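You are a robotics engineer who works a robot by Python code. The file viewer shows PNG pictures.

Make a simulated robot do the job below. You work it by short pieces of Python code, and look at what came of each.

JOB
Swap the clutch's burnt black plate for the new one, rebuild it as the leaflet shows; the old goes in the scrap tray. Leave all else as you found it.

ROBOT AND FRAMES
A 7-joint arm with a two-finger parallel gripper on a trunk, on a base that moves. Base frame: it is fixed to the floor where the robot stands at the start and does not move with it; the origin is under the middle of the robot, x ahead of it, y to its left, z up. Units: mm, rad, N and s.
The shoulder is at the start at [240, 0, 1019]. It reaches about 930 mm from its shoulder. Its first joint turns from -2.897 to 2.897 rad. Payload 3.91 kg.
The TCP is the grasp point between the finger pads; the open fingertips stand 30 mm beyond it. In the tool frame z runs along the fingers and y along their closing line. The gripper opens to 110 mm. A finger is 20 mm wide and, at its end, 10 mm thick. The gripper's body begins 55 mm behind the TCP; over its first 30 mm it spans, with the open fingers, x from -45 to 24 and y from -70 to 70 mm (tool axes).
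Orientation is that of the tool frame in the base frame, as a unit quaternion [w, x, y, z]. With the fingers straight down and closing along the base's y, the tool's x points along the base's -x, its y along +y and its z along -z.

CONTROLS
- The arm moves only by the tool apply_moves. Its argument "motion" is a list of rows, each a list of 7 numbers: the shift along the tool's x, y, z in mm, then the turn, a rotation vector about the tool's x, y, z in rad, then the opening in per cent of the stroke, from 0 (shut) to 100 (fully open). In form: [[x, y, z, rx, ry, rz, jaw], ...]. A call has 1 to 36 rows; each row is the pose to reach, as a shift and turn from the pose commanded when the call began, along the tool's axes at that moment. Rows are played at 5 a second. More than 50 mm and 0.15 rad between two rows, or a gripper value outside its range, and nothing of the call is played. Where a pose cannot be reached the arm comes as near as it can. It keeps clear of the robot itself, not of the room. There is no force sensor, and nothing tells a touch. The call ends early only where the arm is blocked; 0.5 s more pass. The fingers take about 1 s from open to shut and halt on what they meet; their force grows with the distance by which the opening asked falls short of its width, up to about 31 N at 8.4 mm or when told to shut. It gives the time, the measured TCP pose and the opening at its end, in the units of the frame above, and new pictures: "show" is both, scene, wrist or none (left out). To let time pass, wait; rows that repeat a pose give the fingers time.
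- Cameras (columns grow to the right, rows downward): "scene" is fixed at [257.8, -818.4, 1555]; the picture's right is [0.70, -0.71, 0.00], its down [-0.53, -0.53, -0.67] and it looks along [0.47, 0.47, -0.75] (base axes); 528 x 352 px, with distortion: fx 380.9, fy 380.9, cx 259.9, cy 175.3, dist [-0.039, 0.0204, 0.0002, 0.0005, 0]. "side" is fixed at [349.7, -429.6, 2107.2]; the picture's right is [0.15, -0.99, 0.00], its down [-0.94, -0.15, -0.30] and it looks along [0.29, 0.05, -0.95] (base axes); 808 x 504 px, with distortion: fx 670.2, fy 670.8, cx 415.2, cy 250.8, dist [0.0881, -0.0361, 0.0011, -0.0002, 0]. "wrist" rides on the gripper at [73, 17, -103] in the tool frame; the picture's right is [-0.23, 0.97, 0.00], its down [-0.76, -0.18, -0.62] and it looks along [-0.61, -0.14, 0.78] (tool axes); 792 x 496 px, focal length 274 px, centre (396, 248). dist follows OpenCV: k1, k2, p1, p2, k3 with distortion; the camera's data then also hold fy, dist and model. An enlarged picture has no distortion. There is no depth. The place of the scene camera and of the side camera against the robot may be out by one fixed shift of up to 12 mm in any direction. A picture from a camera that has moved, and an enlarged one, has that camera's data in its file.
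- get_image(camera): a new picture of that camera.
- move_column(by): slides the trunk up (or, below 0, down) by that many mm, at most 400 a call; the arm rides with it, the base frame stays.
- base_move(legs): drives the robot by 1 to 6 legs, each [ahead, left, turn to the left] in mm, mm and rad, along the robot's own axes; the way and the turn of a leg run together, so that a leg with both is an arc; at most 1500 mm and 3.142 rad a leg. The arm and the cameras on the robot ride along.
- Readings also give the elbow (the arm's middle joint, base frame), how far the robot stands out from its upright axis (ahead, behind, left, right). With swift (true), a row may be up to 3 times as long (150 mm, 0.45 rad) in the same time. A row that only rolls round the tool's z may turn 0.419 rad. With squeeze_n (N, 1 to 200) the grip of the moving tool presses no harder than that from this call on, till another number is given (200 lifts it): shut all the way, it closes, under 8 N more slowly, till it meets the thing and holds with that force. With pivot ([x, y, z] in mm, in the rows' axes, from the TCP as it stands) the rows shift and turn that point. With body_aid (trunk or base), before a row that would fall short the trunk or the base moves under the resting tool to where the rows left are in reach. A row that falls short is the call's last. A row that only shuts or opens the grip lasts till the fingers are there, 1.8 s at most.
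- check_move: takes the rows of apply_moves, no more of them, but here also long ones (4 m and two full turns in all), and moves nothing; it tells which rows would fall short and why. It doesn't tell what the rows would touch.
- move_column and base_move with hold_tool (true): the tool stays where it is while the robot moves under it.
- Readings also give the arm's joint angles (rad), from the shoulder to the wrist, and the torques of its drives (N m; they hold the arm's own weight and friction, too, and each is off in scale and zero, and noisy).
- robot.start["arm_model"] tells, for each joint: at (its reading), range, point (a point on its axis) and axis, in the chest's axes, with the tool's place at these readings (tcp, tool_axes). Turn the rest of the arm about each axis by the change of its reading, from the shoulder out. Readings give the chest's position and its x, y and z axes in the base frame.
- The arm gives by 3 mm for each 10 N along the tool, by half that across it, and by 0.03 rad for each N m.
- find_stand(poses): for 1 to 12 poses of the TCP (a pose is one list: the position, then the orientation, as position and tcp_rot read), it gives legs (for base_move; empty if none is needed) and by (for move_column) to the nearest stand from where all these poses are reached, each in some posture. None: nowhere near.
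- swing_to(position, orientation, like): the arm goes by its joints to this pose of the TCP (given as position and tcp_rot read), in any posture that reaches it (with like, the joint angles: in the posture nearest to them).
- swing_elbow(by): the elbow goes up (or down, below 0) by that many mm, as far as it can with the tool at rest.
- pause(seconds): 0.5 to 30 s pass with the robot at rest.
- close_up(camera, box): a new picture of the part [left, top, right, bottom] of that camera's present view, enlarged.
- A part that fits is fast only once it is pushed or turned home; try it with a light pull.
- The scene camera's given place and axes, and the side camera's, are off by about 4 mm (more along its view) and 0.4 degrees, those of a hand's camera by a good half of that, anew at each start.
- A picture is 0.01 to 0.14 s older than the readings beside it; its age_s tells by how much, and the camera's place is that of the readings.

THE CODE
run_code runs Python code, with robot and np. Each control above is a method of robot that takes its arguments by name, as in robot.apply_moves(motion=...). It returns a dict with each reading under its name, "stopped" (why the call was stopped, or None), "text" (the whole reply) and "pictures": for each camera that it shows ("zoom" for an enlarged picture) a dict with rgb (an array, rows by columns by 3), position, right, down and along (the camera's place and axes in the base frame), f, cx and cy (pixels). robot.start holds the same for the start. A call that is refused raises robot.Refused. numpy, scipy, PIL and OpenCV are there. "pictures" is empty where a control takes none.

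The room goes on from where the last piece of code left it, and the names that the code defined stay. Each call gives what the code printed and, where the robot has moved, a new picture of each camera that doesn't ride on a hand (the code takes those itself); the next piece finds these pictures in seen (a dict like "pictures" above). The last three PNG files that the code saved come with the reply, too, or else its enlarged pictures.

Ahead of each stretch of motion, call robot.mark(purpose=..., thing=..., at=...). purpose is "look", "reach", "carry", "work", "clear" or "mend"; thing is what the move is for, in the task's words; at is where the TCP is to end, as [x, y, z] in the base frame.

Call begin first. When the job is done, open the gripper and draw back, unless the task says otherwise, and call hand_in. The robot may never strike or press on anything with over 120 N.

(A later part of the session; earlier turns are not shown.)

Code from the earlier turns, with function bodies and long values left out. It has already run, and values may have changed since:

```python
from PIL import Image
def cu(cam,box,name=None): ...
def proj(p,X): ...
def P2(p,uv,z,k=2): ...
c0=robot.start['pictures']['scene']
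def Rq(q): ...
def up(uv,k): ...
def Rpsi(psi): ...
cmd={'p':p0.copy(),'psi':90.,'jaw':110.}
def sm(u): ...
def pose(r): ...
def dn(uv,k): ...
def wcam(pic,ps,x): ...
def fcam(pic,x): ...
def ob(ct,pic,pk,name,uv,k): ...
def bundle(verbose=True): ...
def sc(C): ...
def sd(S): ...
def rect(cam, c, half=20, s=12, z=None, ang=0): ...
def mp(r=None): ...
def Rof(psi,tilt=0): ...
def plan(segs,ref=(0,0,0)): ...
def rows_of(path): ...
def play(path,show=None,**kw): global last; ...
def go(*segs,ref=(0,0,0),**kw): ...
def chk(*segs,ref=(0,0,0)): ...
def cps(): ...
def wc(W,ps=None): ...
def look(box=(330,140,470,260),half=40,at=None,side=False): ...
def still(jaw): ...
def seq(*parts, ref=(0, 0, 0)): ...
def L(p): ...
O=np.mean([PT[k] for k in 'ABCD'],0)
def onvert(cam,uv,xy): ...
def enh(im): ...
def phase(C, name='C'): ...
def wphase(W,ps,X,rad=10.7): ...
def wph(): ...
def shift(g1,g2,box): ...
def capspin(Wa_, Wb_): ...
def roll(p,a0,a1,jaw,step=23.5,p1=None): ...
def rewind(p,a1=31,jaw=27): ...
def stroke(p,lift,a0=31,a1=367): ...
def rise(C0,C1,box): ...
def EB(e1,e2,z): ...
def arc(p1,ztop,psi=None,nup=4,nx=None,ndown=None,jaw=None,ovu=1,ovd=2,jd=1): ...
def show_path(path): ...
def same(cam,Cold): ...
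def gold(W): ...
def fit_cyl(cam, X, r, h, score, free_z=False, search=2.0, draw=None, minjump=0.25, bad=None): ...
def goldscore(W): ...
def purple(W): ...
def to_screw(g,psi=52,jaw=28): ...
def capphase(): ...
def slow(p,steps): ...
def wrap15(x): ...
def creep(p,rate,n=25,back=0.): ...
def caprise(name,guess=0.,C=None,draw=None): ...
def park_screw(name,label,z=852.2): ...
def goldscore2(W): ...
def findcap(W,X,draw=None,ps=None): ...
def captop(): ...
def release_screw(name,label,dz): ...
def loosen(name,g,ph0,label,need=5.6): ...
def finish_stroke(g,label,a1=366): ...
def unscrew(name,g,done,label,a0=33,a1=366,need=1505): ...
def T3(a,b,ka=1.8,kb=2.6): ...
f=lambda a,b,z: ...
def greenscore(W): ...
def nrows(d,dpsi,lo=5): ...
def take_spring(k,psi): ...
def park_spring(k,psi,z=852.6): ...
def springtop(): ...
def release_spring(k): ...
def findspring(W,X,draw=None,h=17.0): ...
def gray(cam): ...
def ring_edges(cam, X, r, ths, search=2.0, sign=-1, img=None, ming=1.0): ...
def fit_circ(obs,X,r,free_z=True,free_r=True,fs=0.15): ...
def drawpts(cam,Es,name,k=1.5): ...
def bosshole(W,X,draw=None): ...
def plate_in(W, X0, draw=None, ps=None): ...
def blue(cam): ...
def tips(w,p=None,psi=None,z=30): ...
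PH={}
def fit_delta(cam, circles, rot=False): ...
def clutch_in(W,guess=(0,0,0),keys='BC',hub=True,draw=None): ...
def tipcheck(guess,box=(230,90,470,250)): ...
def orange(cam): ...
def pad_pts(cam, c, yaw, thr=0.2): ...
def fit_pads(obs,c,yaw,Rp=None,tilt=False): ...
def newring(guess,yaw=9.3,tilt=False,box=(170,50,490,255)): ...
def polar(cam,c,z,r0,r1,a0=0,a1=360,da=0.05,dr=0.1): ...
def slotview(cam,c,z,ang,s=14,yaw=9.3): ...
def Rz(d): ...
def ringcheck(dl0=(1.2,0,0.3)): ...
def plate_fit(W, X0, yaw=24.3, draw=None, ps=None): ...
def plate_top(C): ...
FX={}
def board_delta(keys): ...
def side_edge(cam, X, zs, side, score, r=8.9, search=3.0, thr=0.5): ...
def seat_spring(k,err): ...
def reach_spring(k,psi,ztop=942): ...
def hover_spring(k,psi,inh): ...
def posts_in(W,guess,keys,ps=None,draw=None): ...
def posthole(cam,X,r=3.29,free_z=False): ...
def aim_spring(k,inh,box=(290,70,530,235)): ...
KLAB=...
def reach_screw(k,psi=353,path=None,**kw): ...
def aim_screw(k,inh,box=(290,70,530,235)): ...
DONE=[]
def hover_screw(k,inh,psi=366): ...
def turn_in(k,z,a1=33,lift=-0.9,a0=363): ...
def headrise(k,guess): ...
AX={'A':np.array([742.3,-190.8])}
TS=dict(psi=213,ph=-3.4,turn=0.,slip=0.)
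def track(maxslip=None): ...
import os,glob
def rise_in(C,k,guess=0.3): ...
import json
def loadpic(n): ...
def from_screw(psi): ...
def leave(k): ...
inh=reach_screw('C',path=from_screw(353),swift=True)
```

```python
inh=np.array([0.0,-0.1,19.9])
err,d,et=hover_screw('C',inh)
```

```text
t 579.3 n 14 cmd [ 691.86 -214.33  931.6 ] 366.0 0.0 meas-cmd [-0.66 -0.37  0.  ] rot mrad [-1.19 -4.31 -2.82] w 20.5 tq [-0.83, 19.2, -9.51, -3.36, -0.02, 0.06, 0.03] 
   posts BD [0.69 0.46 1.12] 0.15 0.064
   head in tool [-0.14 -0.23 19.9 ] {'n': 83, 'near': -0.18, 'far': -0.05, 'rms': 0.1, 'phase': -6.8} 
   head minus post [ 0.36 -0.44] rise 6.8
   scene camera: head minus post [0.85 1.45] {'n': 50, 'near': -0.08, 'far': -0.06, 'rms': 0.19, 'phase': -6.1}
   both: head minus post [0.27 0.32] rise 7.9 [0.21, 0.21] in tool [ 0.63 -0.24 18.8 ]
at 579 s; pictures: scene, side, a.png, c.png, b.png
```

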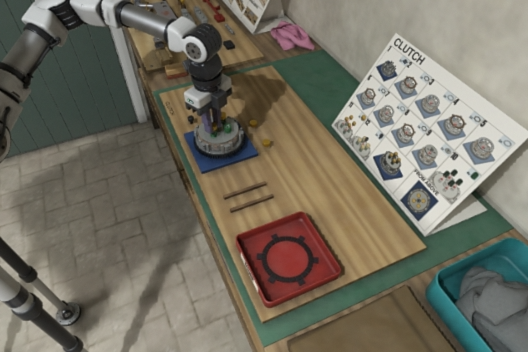

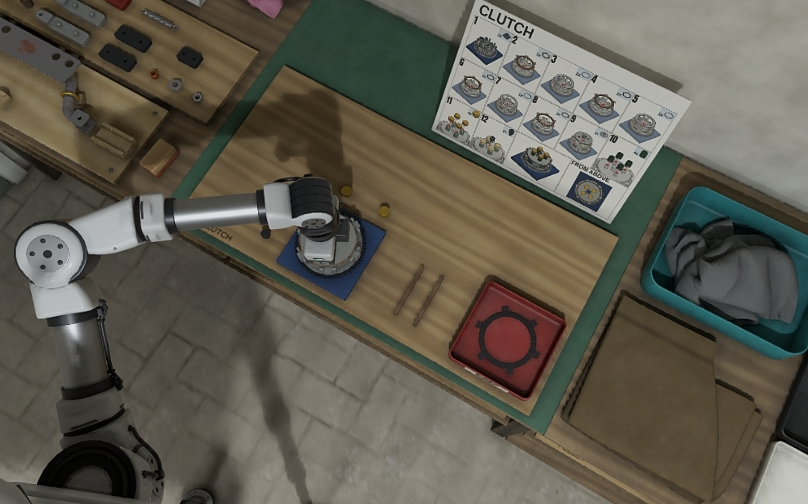

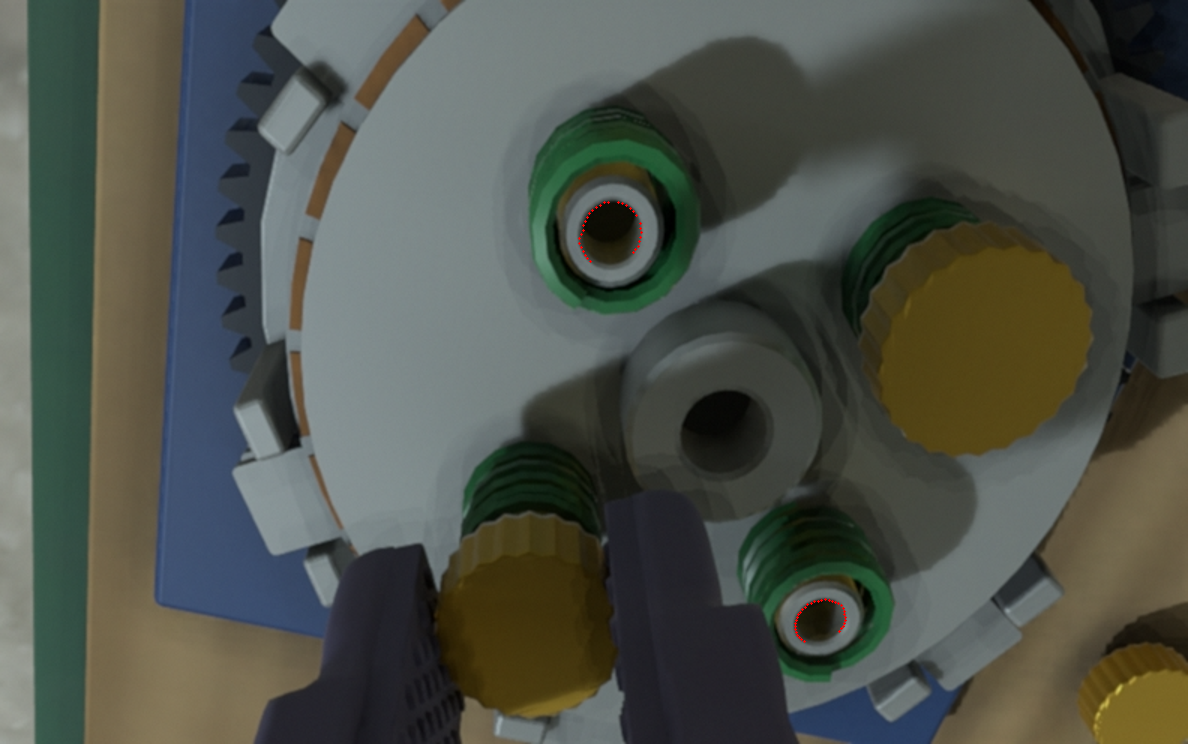

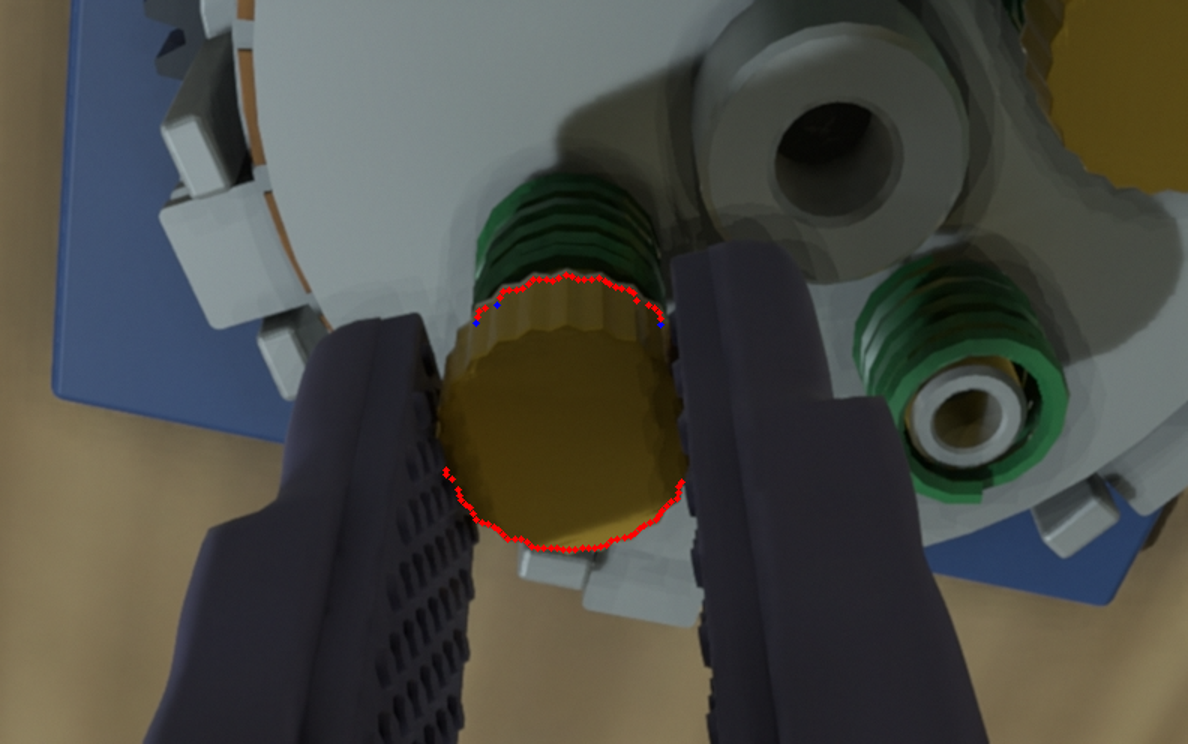

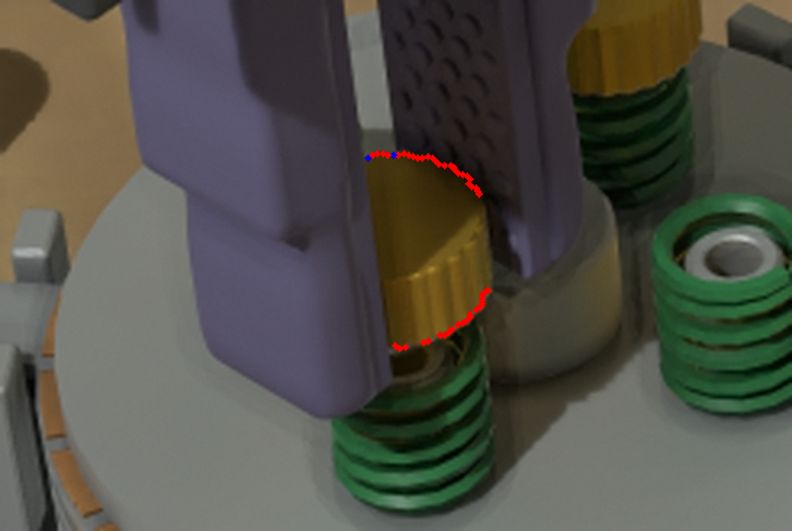

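```python
def start_screw(k,inh,dxy,dz):
    p=cmd['p']+[dxy[0],dxy[1],-0.8]
    go(dict(p=p,n=2),dict(p=p+[0,0,-(dz-0.8)],n=4,ov=1))
    err,d,et=aim_screw(k,inh); r0=et[2]+PH[k][2]-903.8
    assert r0<4.85 and np.linalg.norm(et[:2])<0.9,(r0,et)
    robot.mark(purpose='work',thing=KLAB[k],at=L(cmd['p']))
    play(roll(cmd['p'],366,33,0))
    r1=headrise(k,3.3); print(capphase()); return r0,r1
inh=np.array([0.45,-0.15,19.1])
start_screw('C',inh,(-0.15,-0.15),4.8)
```

```text
t 580.4 n 5 cmd [ 691.71 -214.48  926.8 ] 366.0 0.0 meas-cmd [-1.11  0.28  1.4 ] rot mrad [-1.19 -4.31 -1.49] w 20.3 tq [-0.44, 18.45, -8.72, -2.68, -0.1, -0.14, 0.02] 
   posts BD [ 0.86  0.4  -0.35] 0.17 0.073
   head in tool [ 0.42 -0.09 19.1 ] {'n': 85, 'near': -0.25, 'far': -0.16, 'rms': 0.2, 'phase': -6.4} 
   head minus post [0.12 0.04] rise 4.2
   scene camera: head minus post [-0.21  0.41] {'n': 54, 'near': -0.15, 'far': -0.12, 'rms': 0.26, 'phase': -7.0}
   both: head minus post [-0.08  0.23] rise 4.3 [0.24, 0.24] in tool [ 0.62 -0.26 19.  ]
t 584.0 n 16 cmd [ 691.71 -214.48  926.8 ] 33.0 0 meas-cmd [-1.71 -0.52  0.5 ] rot mrad [-0.95 -1.76 -2.26] w 20.3 tq [-0.67, 21.18, -10.01, -1.24, 0.06, 0.34, -0.07] 
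   rise 3.57 side 0.22 {'n': 28, 'near': -0.02, 'far': 0.0, 'rms': 0.14, 'phase': 7.3}
(6.0, array([ -0.09,  -0.36, -20.3 ]), 85)
at 584 s; pictures: scene, side, a.png, c.png, b.png
```

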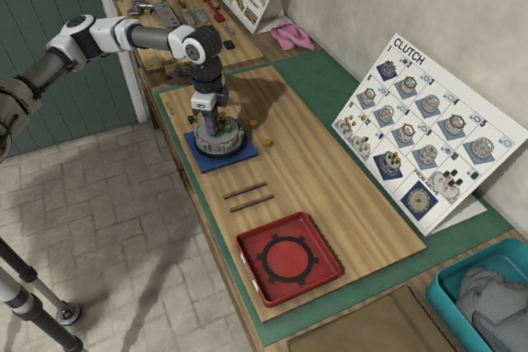

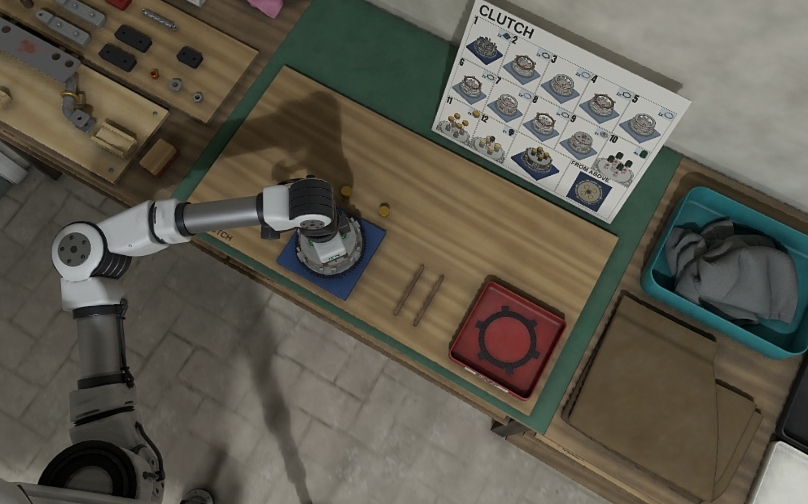

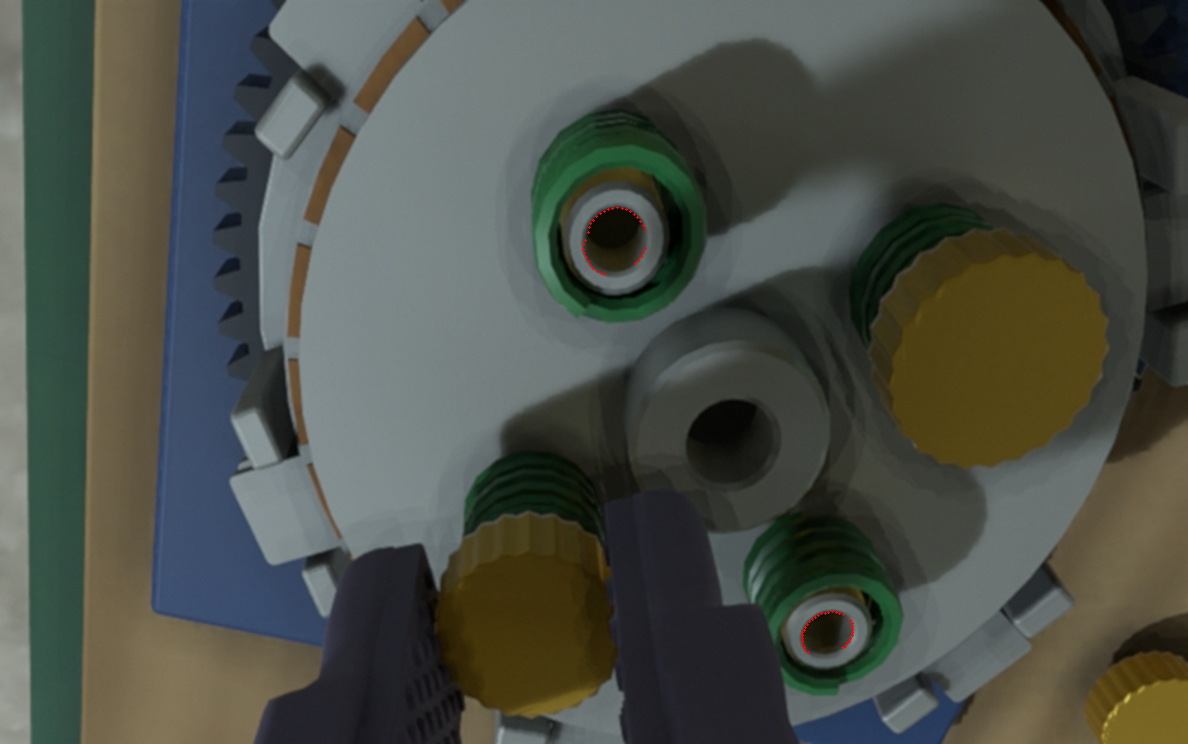

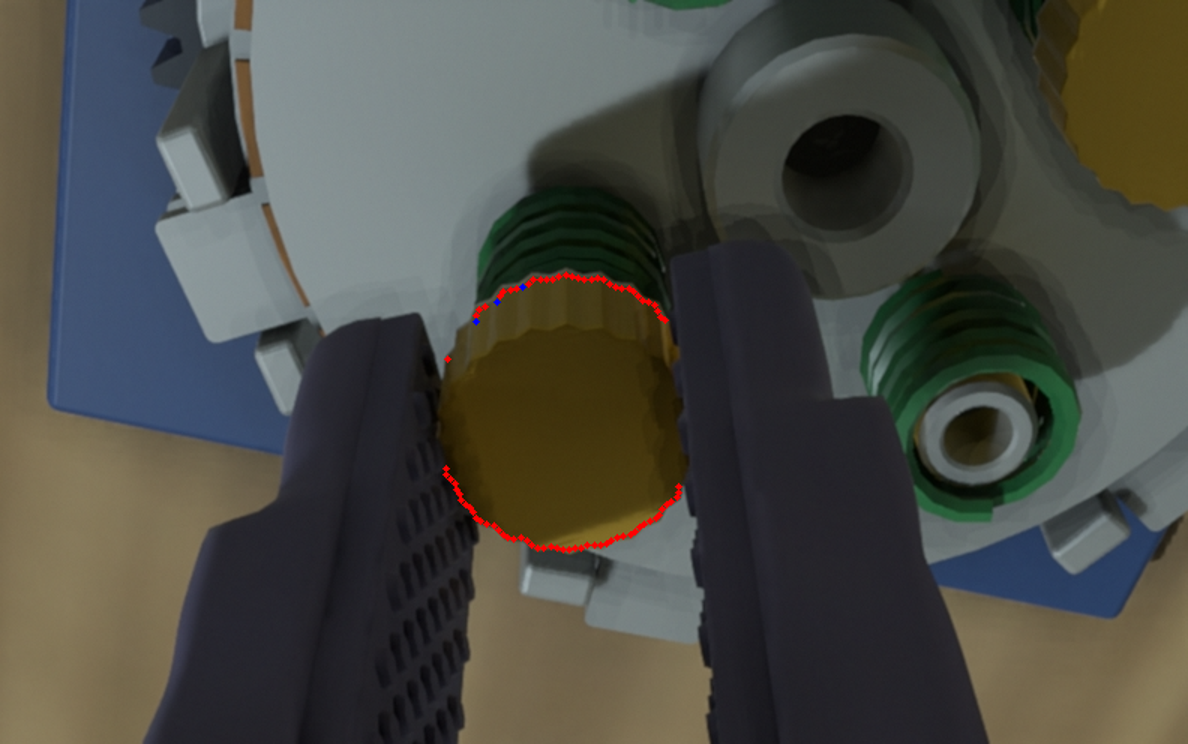

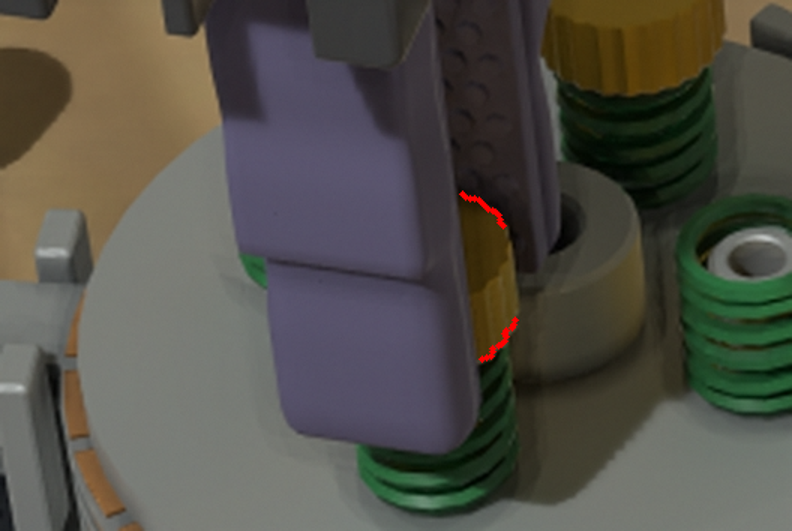

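```python
AX['C']=np.array([691.35,-214.2])
def run_down(k,r):
    for i in range(3):
        turn_in(k,903.8+r+20.6-0.1)
        r1=headrise(k,r-0.9); print(capphase())
        assert 0.45<r-r1<1.4,(r,r1)
        r=r-0.915
    return r
r=run_down('C',3.45)
```

```text
t 592.7 n 34 cmd [ 691.35 -214.2   926.85] 33.0 0 meas-cmd [-1.65 -0.3   0.75] rot mrad [3.67 2.56 0.45] w 20.3 tq [0.79, 20.76, -10.8, -1.96, 0.26, -0.57, 0.05] 
   rise 2.70 side 0.23 {'n': 31, 'near': -0.06, 'far': 0.01, 'rms': 0.15, 'phase': -6.4}
(5.7, array([  0.09,  -0.31, -20.3 ]), 83)
t 601.2 n 34 cmd [ 691.35 -214.2   925.93] 33.0 0 meas-cmd [-1.65 -0.4   0.87] rot mrad [-4.62 -4.32 -6.73] w 20.3 tq [-0.18, 19.54, -9.72, 0.87, -1.08, 0.68, 0.0] 
   rise 1.71 side 0.24 {'n': 30, 'near': 0.02, 'far': 0.02, 'rms': 0.19, 'phase': -6.3}
(6.4, array([ -0.11,   0.12, -20.3 ]), 82)
t 609.8 n 34 cmd [ 691.35 -214.2   925.02] 33.0 0 meas-cmd [-0.75  0.5   0.68] rot mrad [1.91 3.51 0.45] w 20.3 tq [-0.36, 21.71, -10.02, -0.93, 0.14, 0.32, 0.06] 
   rise 0.88 side 0.29 {'n': 29, 'near': 0.01, 'far': 0.01, 'rms': 0.2, 'phase': 7.3}
(6.9, array([  0.06,  -0.14, -20.3 ]), 84)
at 610 s; pictures: scene, side, b.png
```

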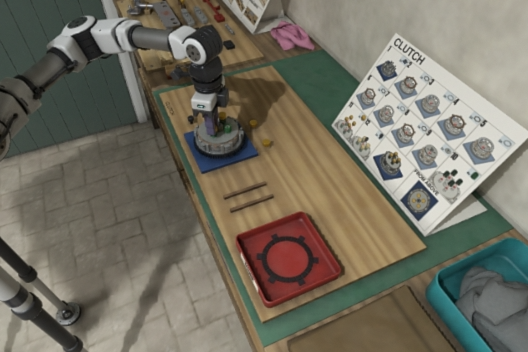

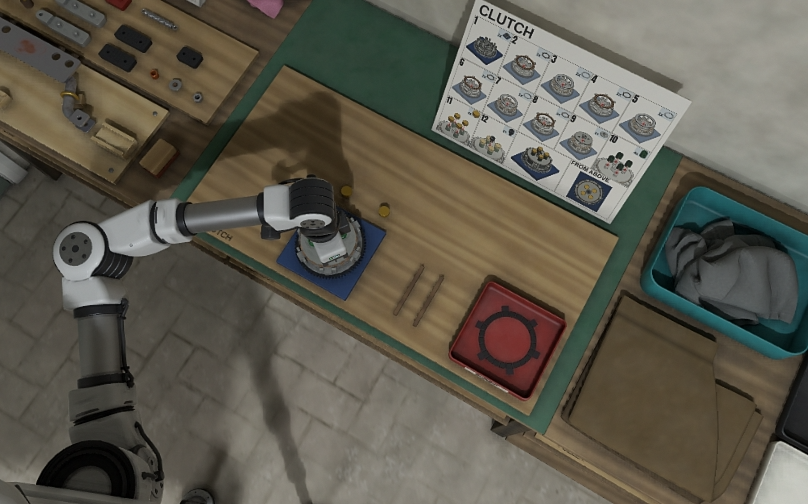

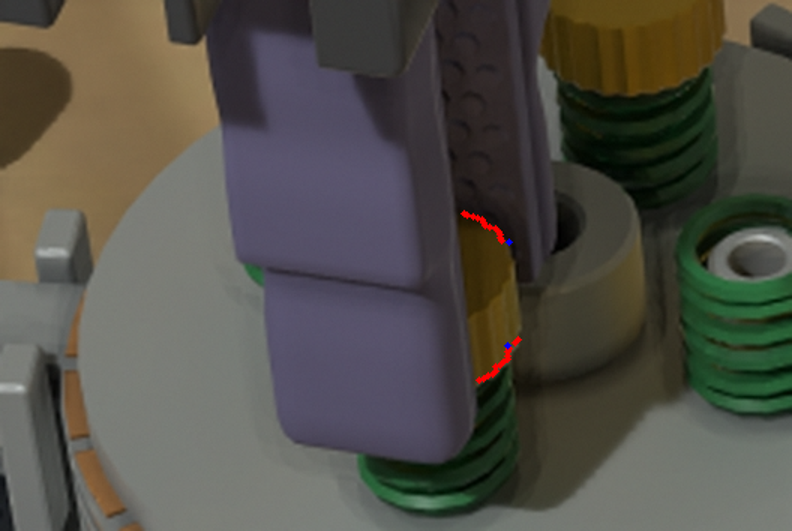

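```python
def tighten(k,z,a0=303,first=50):
    ph=capphase()[0]
    turn_in(k,z,a1=a0-first,lift=-0.3,a0=a0)
    TS.update(psi=a0,ph=ph,turn=0.,slip=0.); track()
    return go_on(k)
def go_on(k):
    loaded=last['joint torques'][6]>0.2
    while cmd['psi']>44:
        if not loaded: slow(cmd['p'],[-4.]*5)
        else: slow(cmd['p'],[-1.25]*8)
        s=track(); loaded=loaded or last['joint torques'][6]>0.2
        if s>5.5 and TS['slip']>9: break
    return headrise(k,0.3)
tighten('C',925.3)
```

```text
t 615.4 n 20 cmd [ 691.35 -214.2   925.  ] 253.0 0 meas-cmd [-1.55 -0.4   1.1 ] rot mrad [-4.55 -3.37  3.58] w 20.3 tq [-0.64, 19.53, -10.37, -0.51, -0.8, 0.58, 0.15] 
   hand 253 screw turn 48.9 slip 1.1 (+1.1) tq7 0.15 w 20.3
t 616.7 n 5 cmd [ 691.35 -214.2   925.  ] 233.0 0 meas-cmd [-1.55 -0.5   1.  ] rot mrad [-1.9   0.63 -1.52] w 20.3 tq [-0.67, 20.14, -10.25, -2.11, -0.06, 0.39, 0.16] 
   hand 233 screw turn 68.4 slip 1.6 (+0.5) tq7 0.16 w 20.3
t 618.0 n 5 cmd [ 691.35 -214.2   925.  ] 213.0 0 meas-cmd [-1.65 -0.4   1.  ] rot mrad [0.   0.   4.92] w 20.2 tq [-0.17, 20.3, -10.22, -1.79, -0.26, 0.44, 0.18] 
   hand 213 screw turn 87.8 slip 2.2 (+0.6) tq7 0.18 w 20.2
t 619.3 n 5 cmd [ 691.35 -214.2   925.  ] 193.0 0 meas-cmd [-1.65 -0.4   0.9 ] rot mrad [-1.56  1.24  4.1 ] w 20.2 tq [-1.17, 20.1, -10.46, -1.17, -0.02, 0.07, 0.24] 
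   hand 193 screw turn 107.6 slip 2.4 (+0.2) tq7 0.24 w 20.2
t 621.0 n 8 cmd [ 691.35 -214.2   925.  ] 183.0 0 meas-cmd [-1.65 -0.4   0.9 ] rot mrad [-1.38 -1.45 11.31] w 20.2 tq [-0.6, 19.47, -9.43, -0.91, -0.08, 0.29, 0.25] 
   hand 183 screw turn 117.8 slip 2.2 (+-0.2) tq7 0.25 w 20.2
t 622.9 n 8 cmd [ 691.35 -214.2   925.  ] 173.0 0 meas-cmd [-1.55 -0.4   0.8 ] rot mrad [-4.15  1.67 11.8 ] w 20.2 tq [0.92, 19.86, -10.6, -0.4, -0.51, 0.02, 0.28] 
   hand 173 screw turn 127.0 slip 3.0 (+0.8) tq7 0.28 w 20.2
t 624.7 n 8 cmd [ 691.35 -214.2   925.  ] 163.0 0 meas-cmd [-1.65 -0.5   0.8 ] rot mrad [ 2.8  -0.42  5.71] w 20.2 tq [-0.83, 20.15, -10.65, -0.97, -0.15, 0.01, 0.25] 
   hand 163 screw turn 137.3 slip 2.7 (+-0.3) tq7 0.25 w 20.2
t 626.4 n 8 cmd [ 691.35 -214.2   925.  ] 153.0 0 meas-cmd [-1.65 -0.6   0.8 ] rot mrad [ 2.75 -0.66 13.19] w 20.2 tq [1.29, 20.11, -10.81, 0.0, -0.44, -0.2, 0.34] 
   hand 153 screw turn 147.1 slip 2.9 (+0.2) tq7 0.34 w 20.2
t 628.4 n 8 cmd [ 691.35 -214.2   925.  ] 143.0 0 meas-cmd [-1.65 -0.5   0.8 ] rot mrad [-1.78  3.58  8.53] w 20.2 tq [-0.82, 20.62, -10.71, -1.46, -0.11, 0.08, 0.27] 
   hand 143 screw turn 156.2 slip 3.8 (+0.9) tq7 0.27 w 20.2
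t 630.2 n 8 cmd [ 691.35 -214.2   925.  ] 133.0 0 meas-cmd [-1.65 -0.4   0.7 ] rot mrad [-4.45  0.39  9.41] w 20.2 tq [-0.61, 19.31, -9.46, -0.6, -0.2, 0.18, 0.29] 
   hand 133 screw turn 165.4 slip 4.6 (+0.8) tq7 0.29 w 20.2
t 632.0 n 8 cmd [ 691.35 -214.2   925.  ] 123.0 0 meas-cmd [-1.55 -0.4   0.7 ] rot mrad [-2.49  1.35  6.19] w 20.2 tq [-0.18, 20.38, -10.48, -1.58, -0.25, 0.35, 0.31] 
   hand 123 screw turn 174.5 slip 5.5 (+0.9) tq7 0.31 w 20.2
t 633.8 n 8 cmd [ 691.35 -214.2   925.  ] 113.0 0 meas-cmd [-1.55 -0.4   0.6 ] rot mrad [-2.36  1.56  9.45] w 20.2 tq [0.0, 20.86, -9.95, -1.52, -0.14, 0.55, 0.4] 
   hand 113 screw turn 184.0 slip 6.0 (+0.5) tq7 0.40 w 20.2
t 635.7 n 8 cmd [ 691.35 -214.2   925.  ] 103.0 0 meas-cmd [-1.55 -0.4   0.6 ] rot mrad [-0.23  1.99  7.68] w 20.2 tq [-0.6, 20.11, -10.68, -0.78, -0.07, -0.11, 0.4] 
   hand 103 screw turn 194.0 slip 6.0 (+0.0) tq7 0.40 w 20.2
t 637.5 n 8 cmd [ 691.35 -214.2   925.  ] 93.0 0 meas-cmd [-0.25 -0.3   0.8 ] rot mrad [-0.05  2.   11.68] w 20.3 tq [-1.01, 20.21, -10.75, -0.85, -0.02, -0.08, 0.44] 
   hand 93 screw turn 203.6 slip 6.4 (+0.4) tq7 0.44 w 20.3
t 639.3 n 8 cmd [ 691.35 -214.2   925.  ] 83.0 0 meas-cmd [-0.25 -0.4   0.8 ] rot mrad [ 0.    0.   12.06] w 20.3 tq [-1.08, 20.18, -10.62, -0.68, -0.06, 0.24, 0.44] 
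   hand 83 screw turn 212.3 slip 7.7 (+1.3) tq7 0.44 w 20.3
t 641.1 n 8 cmd [ 691.35 -214.2   925.  ] 73.0 0 meas-cmd [-0.35 -0.4   0.8 ] rot mrad [-0.3  -1.98 17.72] w 20.3 tq [1.35, 20.38, -10.62, 0.26, -0.57, 0.02, 0.48] 
   hand 73 screw turn 221.9 slip 8.1 (+0.4) tq7 0.48 w 20.3
t 643.0 n 8 cmd [ 691.35 -214.2   925.  ] 63.0 0 meas-cmd [-0.65 -0.2   0.7 ] rot mrad [ 1.01 -4.35 11.35] w 20.4 tq [-0.96, 20.86, -10.74, -0.94, -0.11, 0.16, 0.44] 
   hand 63 screw turn 228.0 slip 12.0 (+3.9) tq7 0.44 w 20.4
t 644.8 n 8 cmd [ 691.35 -214.2   925.  ] 53.0 0 meas-cmd [-0.35 -0.3   0.7 ] rot mrad [-2.53 -1.26  6.7 ] w 20.5 tq [-0.48, 20.2, -10.54, -1.39, -0.02, 0.37, 0.29] 
   hand 53 screw turn 228.9 slip 21.1 (+9.1) tq7 0.29 w 20.5
Traceback (most recent call last):
  File "code163", line 5, in tighten
    return go_on(k)
  File "code163", line 13, in go_on
    return headrise(k,0.3)
  File "code147", line 9, in headrise
    X0=np.r_[PH[k][:2],903.8]; cam=sc(C); X,info=fit_cyl(cam,X0+[0,0,guess],10.65,10,goldscore2(C),bad=purple(C),draw='b.png',search=1.6)
                                                 ~~~~~~~^^^^^^^^^^^^^^^^^^^^^^^^^^^^^^^^^^^^^^^^^^^^^^^^^^^^^^^^^^^^^^^^^^^^^^^^^^^^^^^^^
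  File "code58", line 23, in fit_cyl
    rays=[ray(cam,*e) for e in E]; o=rays[0][0]; D=np.array([d for _,d in rays])
                                     ~~~~^^^
IndexError: list index out of range
at 645 s; pictures: scene, side, 772_zoom.png, 774_zoom.png, 775_zoom.png
```

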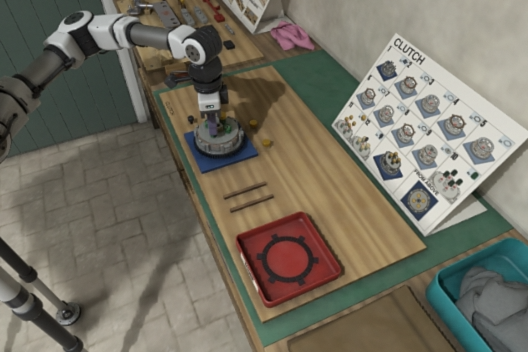

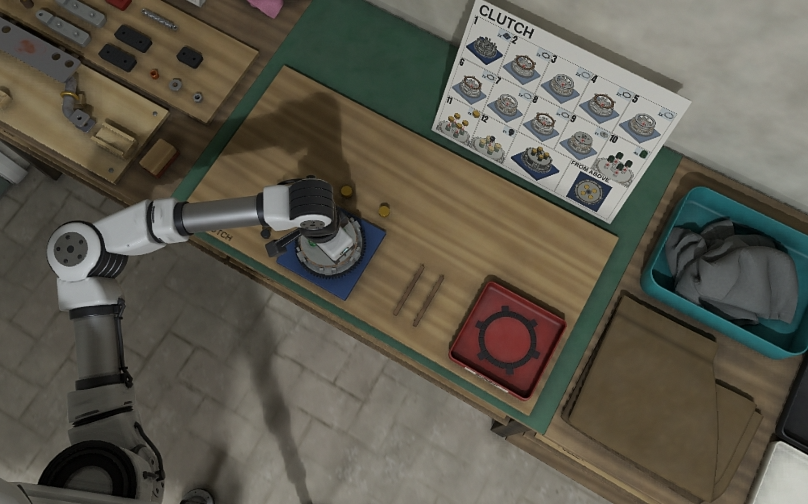

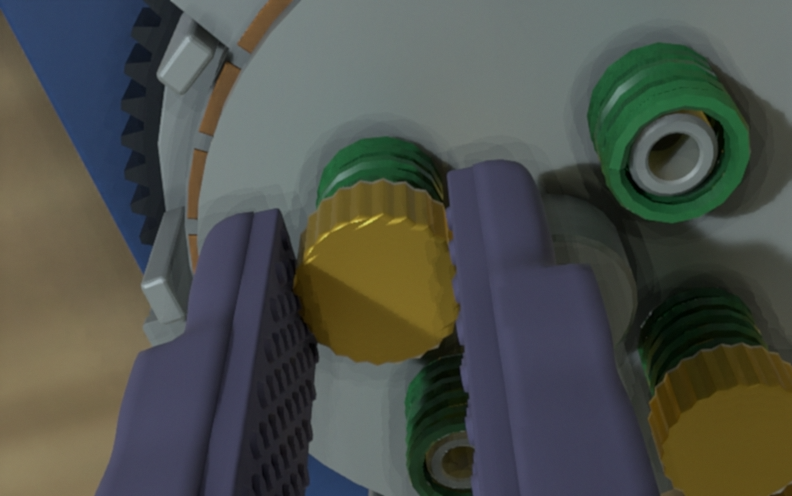

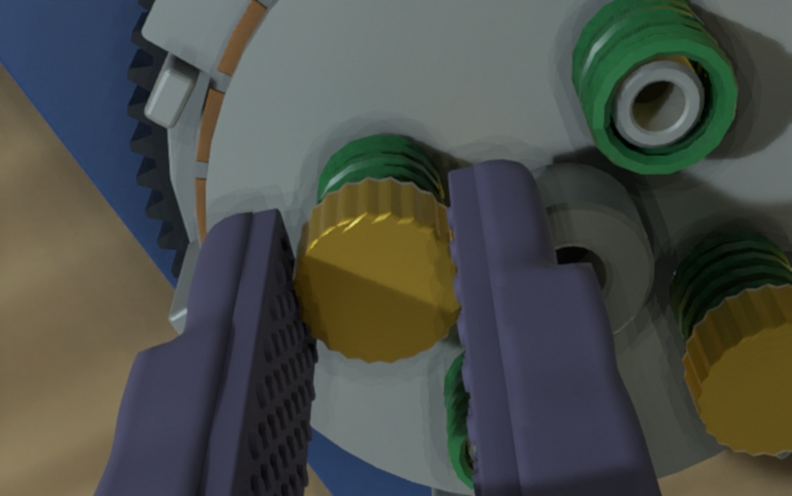

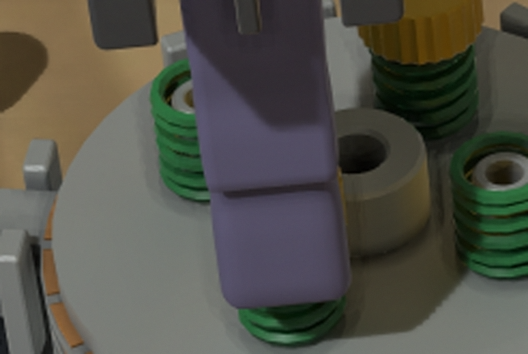

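```python
DONE.append('C')
def go_on(k):
    loaded=last['joint torques'][6]>0.26
    while cmd['psi']>44:
        if not loaded: slow(cmd['p'],[-4.]*5)
        else: slow(cmd['p'],[-1.25]*8)
        s=track(); loaded=loaded or last['joint torques'][6]>0.26
        if s>5.5 and TS['slip']>9: break
leave('C')
inh=reach_screw('B',path=from_screw(353),swift=True); print(inh)
c=proj(sc(c0),np.r_[O[:2],890])[0]; Cn=cu('scene',[int(c[0]-18),int(c[1]-12),int(c[0]+18),int(c[1]+12)]); print([(k,rise_in(Cn,k)) for k in 'AC'])
inh=np.array([0.3,-0.1,inh[2]-0.9])
err,d,et=hover_screw('B',inh)
```

```text
t 645.5 n 1 cmd [ 691.35 -214.2   925.  ] 53.0 0 meas-cmd [-0.35 -0.3   0.8 ] rot mrad [-1.26  2.53 -3.42] w 28.6 tq [-0.76, 20.12, -10.45, -1.49, -0.1, 0.17, 0.07] 
t 649.8 n 19 cmd [ 805.65 -294.28  867.  ] 353.0 0.0 meas-cmd [-1.25 -0.12 -1.3 ] rot mrad [-1.32  1.5  -2.31] w 28.6 tq [-0.77, 26.63, -8.1, -4.45, -0.09, 0.24, -0.05] 
   screw [ 804.74 -294.65  831.6 ] [-0.91 -0.37] {'n': 106, 'near': 0.1, 'far': 0.1, 'rms': 0.1, 'phase': -5.1}
t 651.5 n 5 cmd [ 805.28 -294.43  852.  ] 353.0 0.0 meas-cmd [-0.98  0.23  0.3 ] rot mrad [-1.32  1.5  -2.31] w 20.2 tq [-0.75, 26.65, -8.17, -4.23, -0.09, 0.18, 0.02] 
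   top [ 804.5  -294.6   831.68] [0.58, 0.58] in hand [ -0.79  -0.17 -20.32] 98 54 0.19
[-0.27 -0.76 20.32]
[('A', (np.float64(0.08), np.float64(0.1), 81, -0.19, -0.19)), ('C', (np.float64(0.04), np.float64(0.08), 105, -0.33, -0.32))]
t 654.5 n 13 cmd [ 729.03 -228.32  931.12] 366.0 0.0 meas-cmd [-0.83 -0.58  1.78] rot mrad [ 5.65  0.3  -2.82] w 20.2 tq [-1.35, 21.31, -9.45, -3.23, -0.02, 0.08, 0.03] 
   posts D+rim [ 0.65  0.93 -0.85] 0.73 0.062
   head in tool [-0.19 -0.11 19.42] {'n': 92, 'near': -0.19, 'far': -0.12, 'rms': 0.16, 'phase': -6.3} 
   head minus post [ 0.27 -1.47] rise 8.8
   scene camera: head minus post [-0.02 -0.94] {'n': 54, 'near': -0.09, 'far': -0.06, 'rms': 0.12, 'phase': -4.7}
   both: head minus post [ 0.06 -1.21] rise 8.9 [0.26, 0.26] in tool [ 0.09 -0.28 19.24]
at 655 s; pictures: scene, side, a.png, c.png, b.png
```

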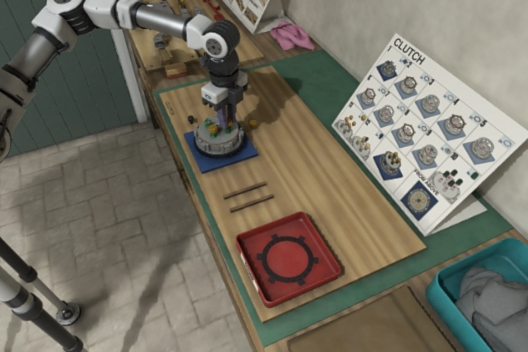

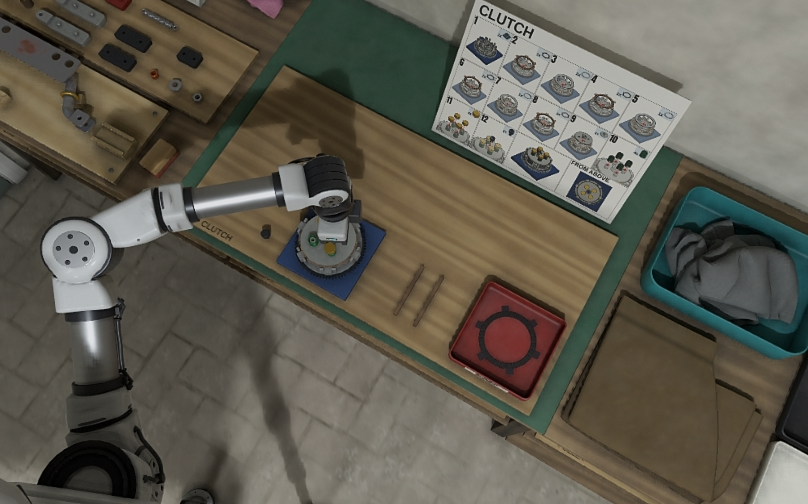

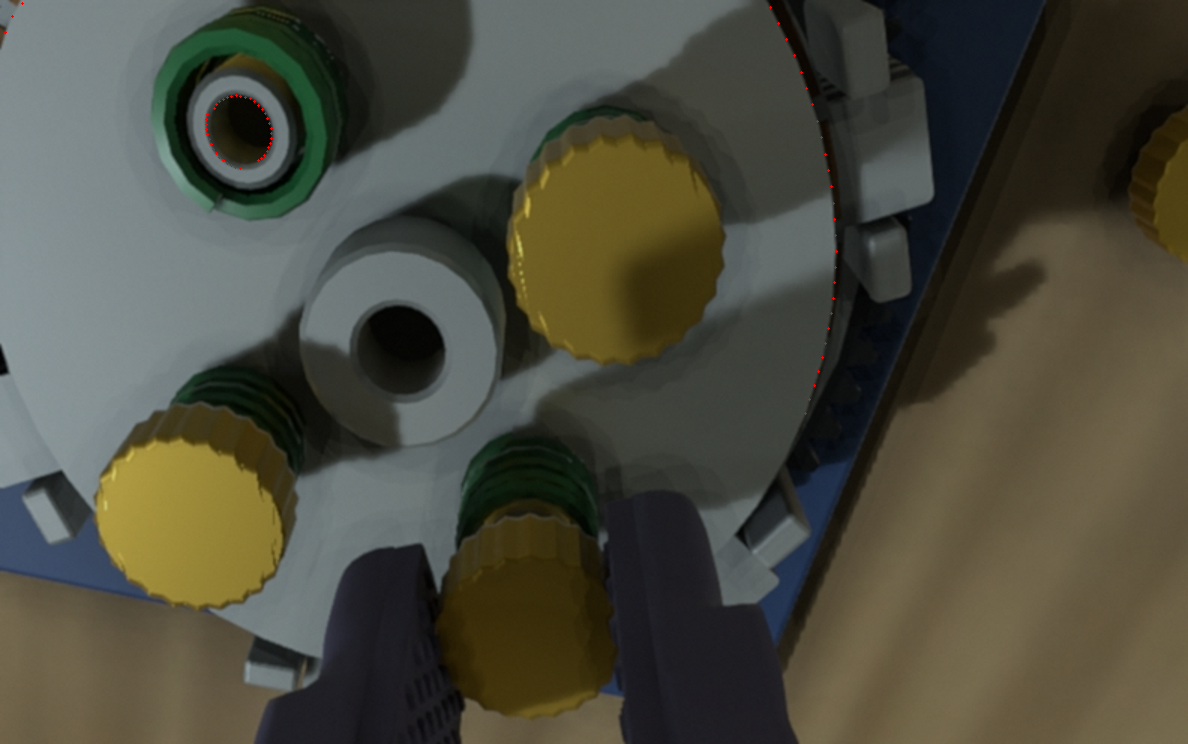

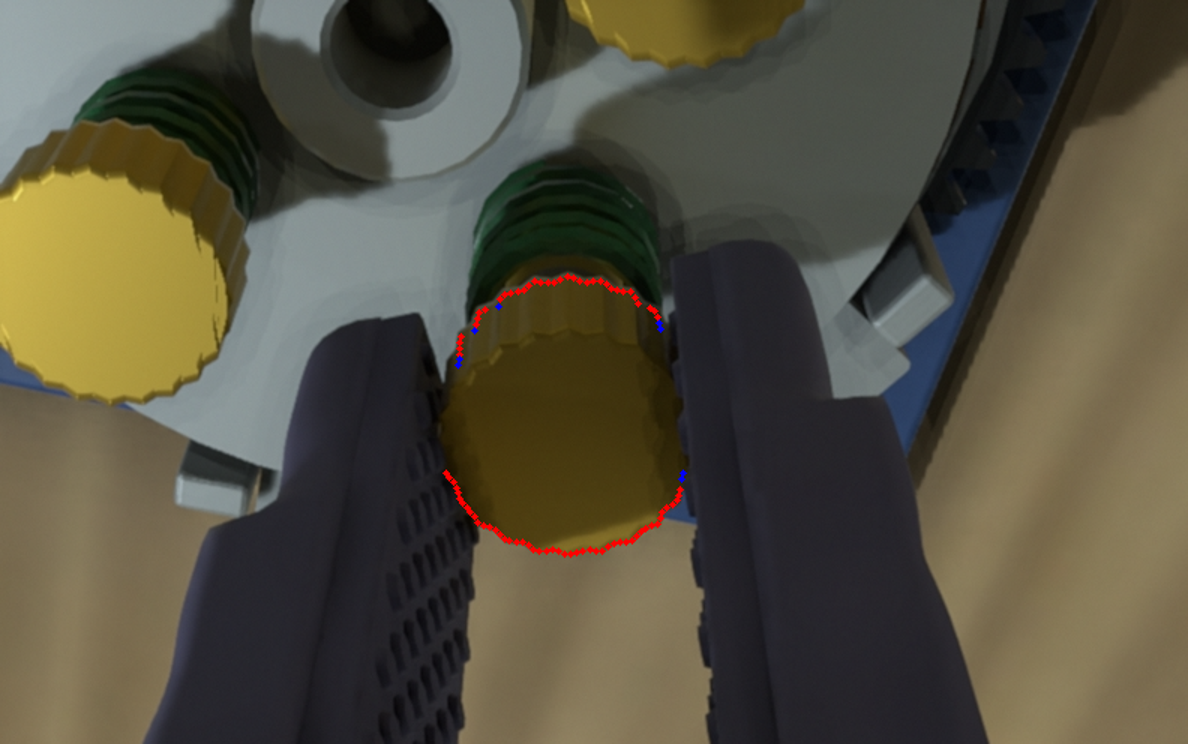

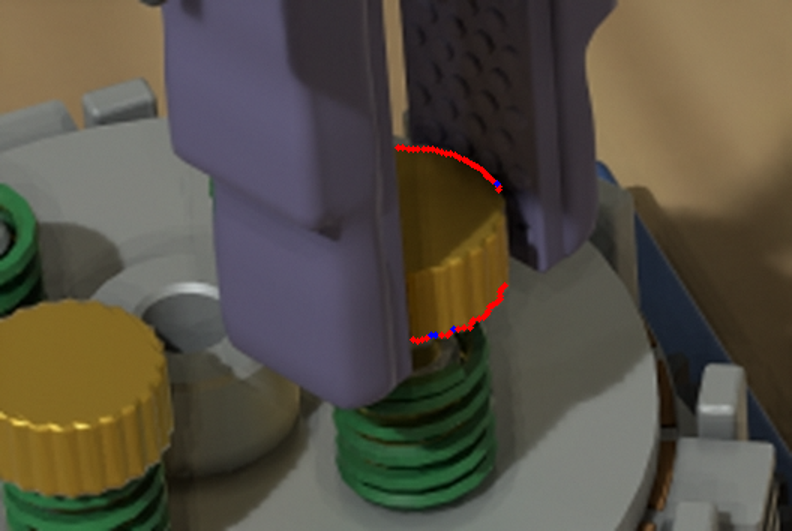

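```python
inh=np.array([0.05,-0.15,19.25])
go(dict(p=cmd['p']+[0,0.9,-2.0],n=3))
err,d,et=aim_screw('B',inh,box=(270,50,520,215))
```

```text
t 655.3 n 3 cmd [ 729.03 -227.42  929.12] 366.0 0.0 meas-cmd [-1.73 -1.88  0.68] rot mrad [ 5.65  0.3  -2.82] w 20.2 tq [-0.92, 21.51, -9.86, -3.66, -0.01, 0.07, -0.04] 
   posts D+rim [ 0.72  1.51 -0.13] 0.61 0.054
   head in tool [ 0.18 -0.08 19.25] {'n': 88, 'near': -0.2, 'far': -0.11, 'rms': 0.15, 'phase': -5.0} 
   head minus post [ 0.24 -0.75] rise 6.2
   scene camera: head minus post [-0.18 -0.25] {'n': 51, 'near': -0.12, 'far': -0.03, 'rms': 0.13, 'phase': -3.9}
   both: head minus post [-0.01 -0.49] rise 6.3 [0.31, 0.31] in tool [ 0.46 -0.31 19.11]
at 655 s; pictures: scene, side, a.png, c.png, b.png
```

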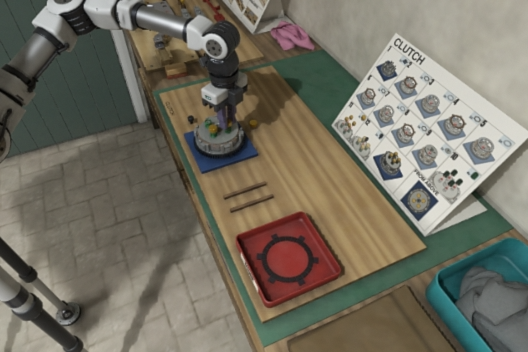

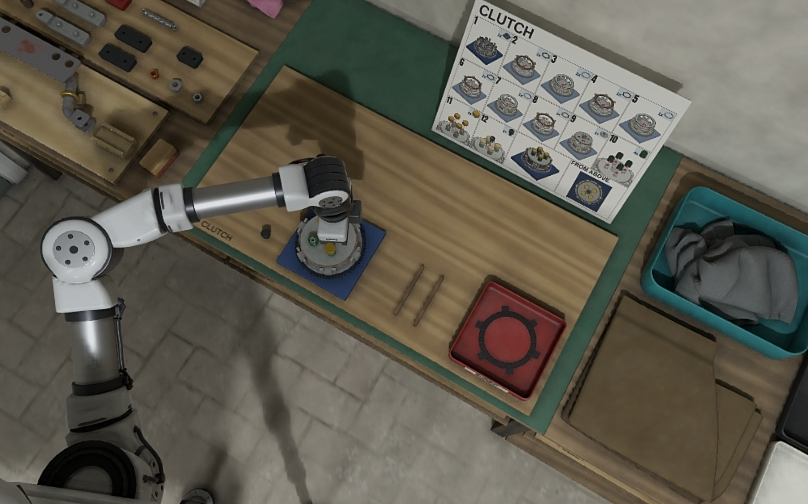

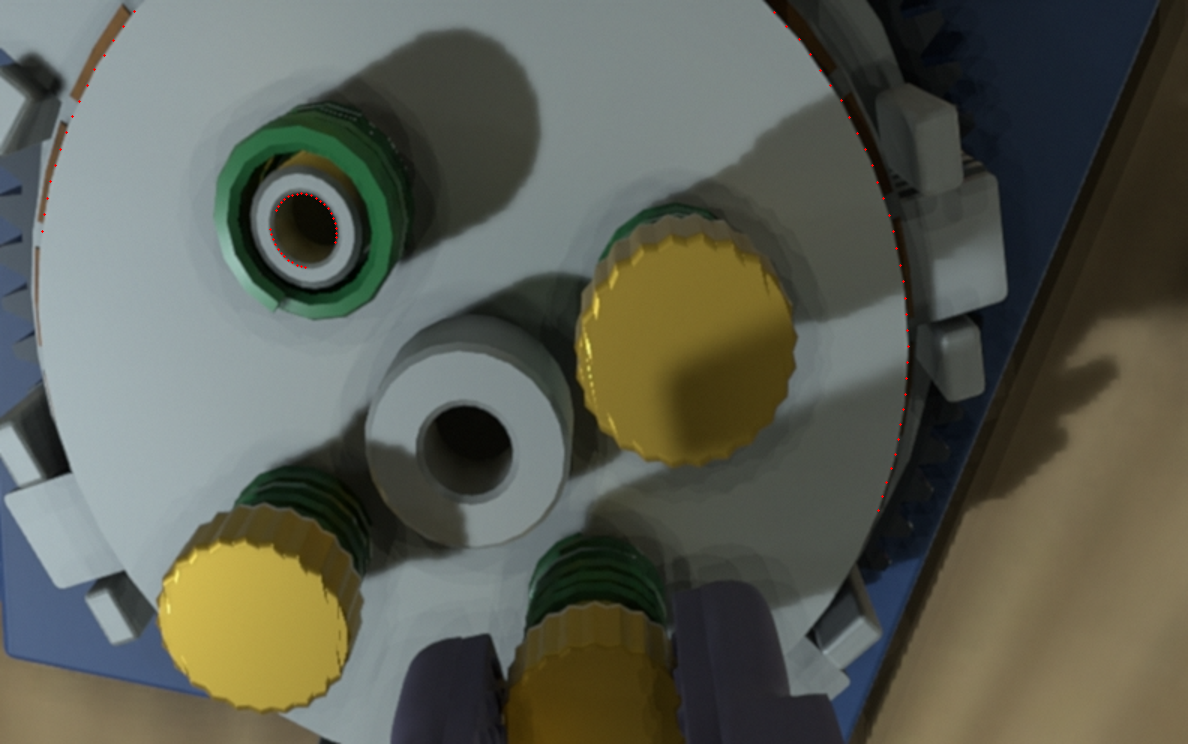

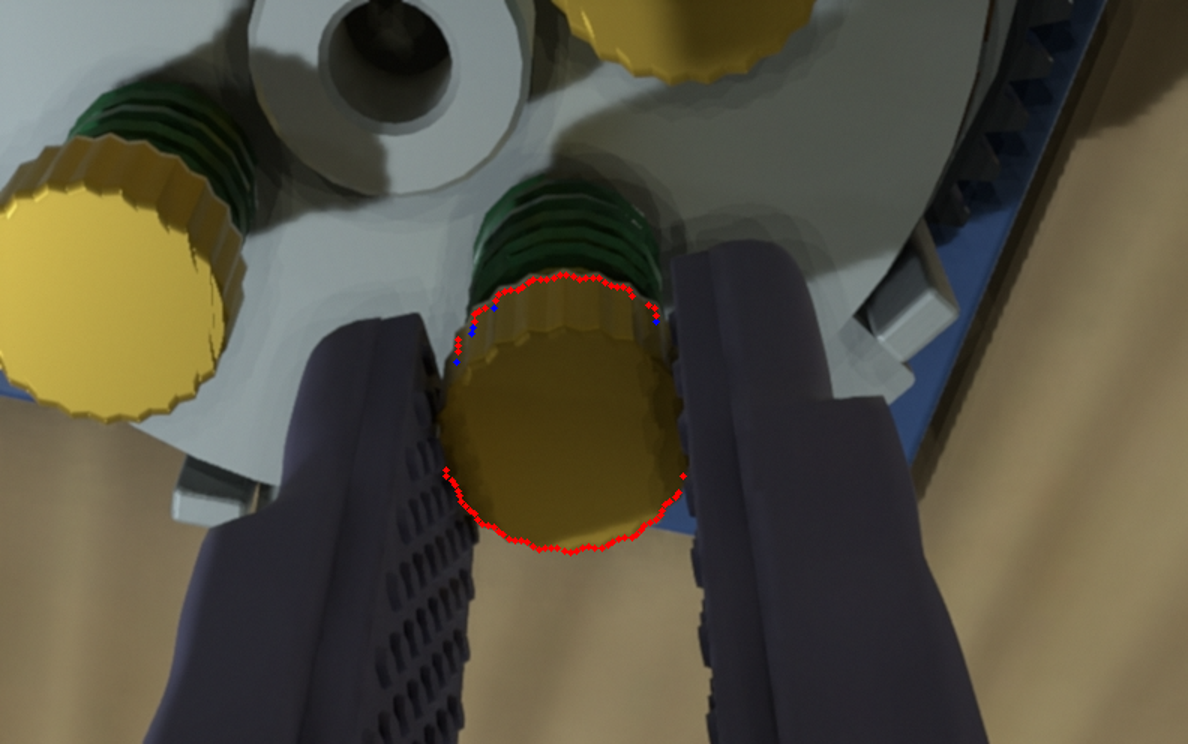

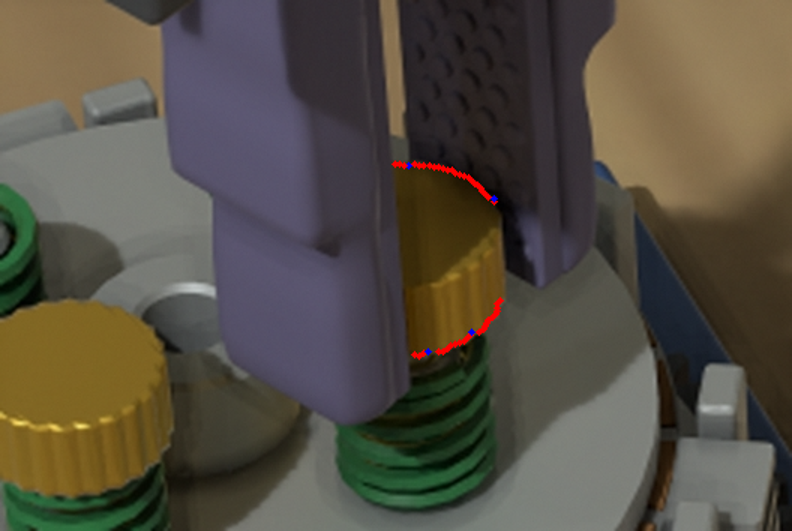

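```python
print(start_screw('B',inh,(0,0.15),3.2))
```

```text
t 656.5 n 5 cmd [ 729.03 -227.27  925.92] 366.0 0.0 meas-cmd [-1.83 -0.83  2.28] rot mrad [-1.34 -1.49 -4.31] w 20.2 tq [-2.94, 19.29, -6.84, -2.92, 0.26, 0.86, 0.0] 
   posts D+rim [ 1.09  1.43 -1.95] 1.02 0.07
   head in tool [ 0.19 -0.03 19.25] {'n': 84, 'near': -0.21, 'far': -0.11, 'rms': 0.18, 'phase': -4.6} 
   head minus post [-0.27 -0.6 ] rise 4.8
   scene camera: head minus post [-0.75 -0.33] {'n': 51, 'near': -0.09, 'far': -0.07, 'rms': 0.16, 'phase': -3.2}
   both: head minus post [-0.51 -0.43] rise 4.8 [0.28, 0.28] in tool [ 0.38 -0.25 19.25]
t 660.1 n 16 cmd [ 729.03 -227.27  925.92] 33.0 0 meas-cmd [-0.63 -0.93  1.78] rot mrad [-2.71 -0.8  -2.26] w 20.2 tq [-1.73, 21.6, -9.78, -0.36, -0.27, 1.11, 0.09] 
   rise 3.37 side 0.23 {'n': 25, 'near': -0.04, 'far': -0.01, 'rms': 0.1, 'phase': 7.3}
(-7.5, array([ -0.01,  -0.4 , -20.3 ]), 84)
(np.float64(4.820826658477358), np.float64(3.3723051761195393))
at 660 s; pictures: scene, side, a.png, c.png, b.png
```

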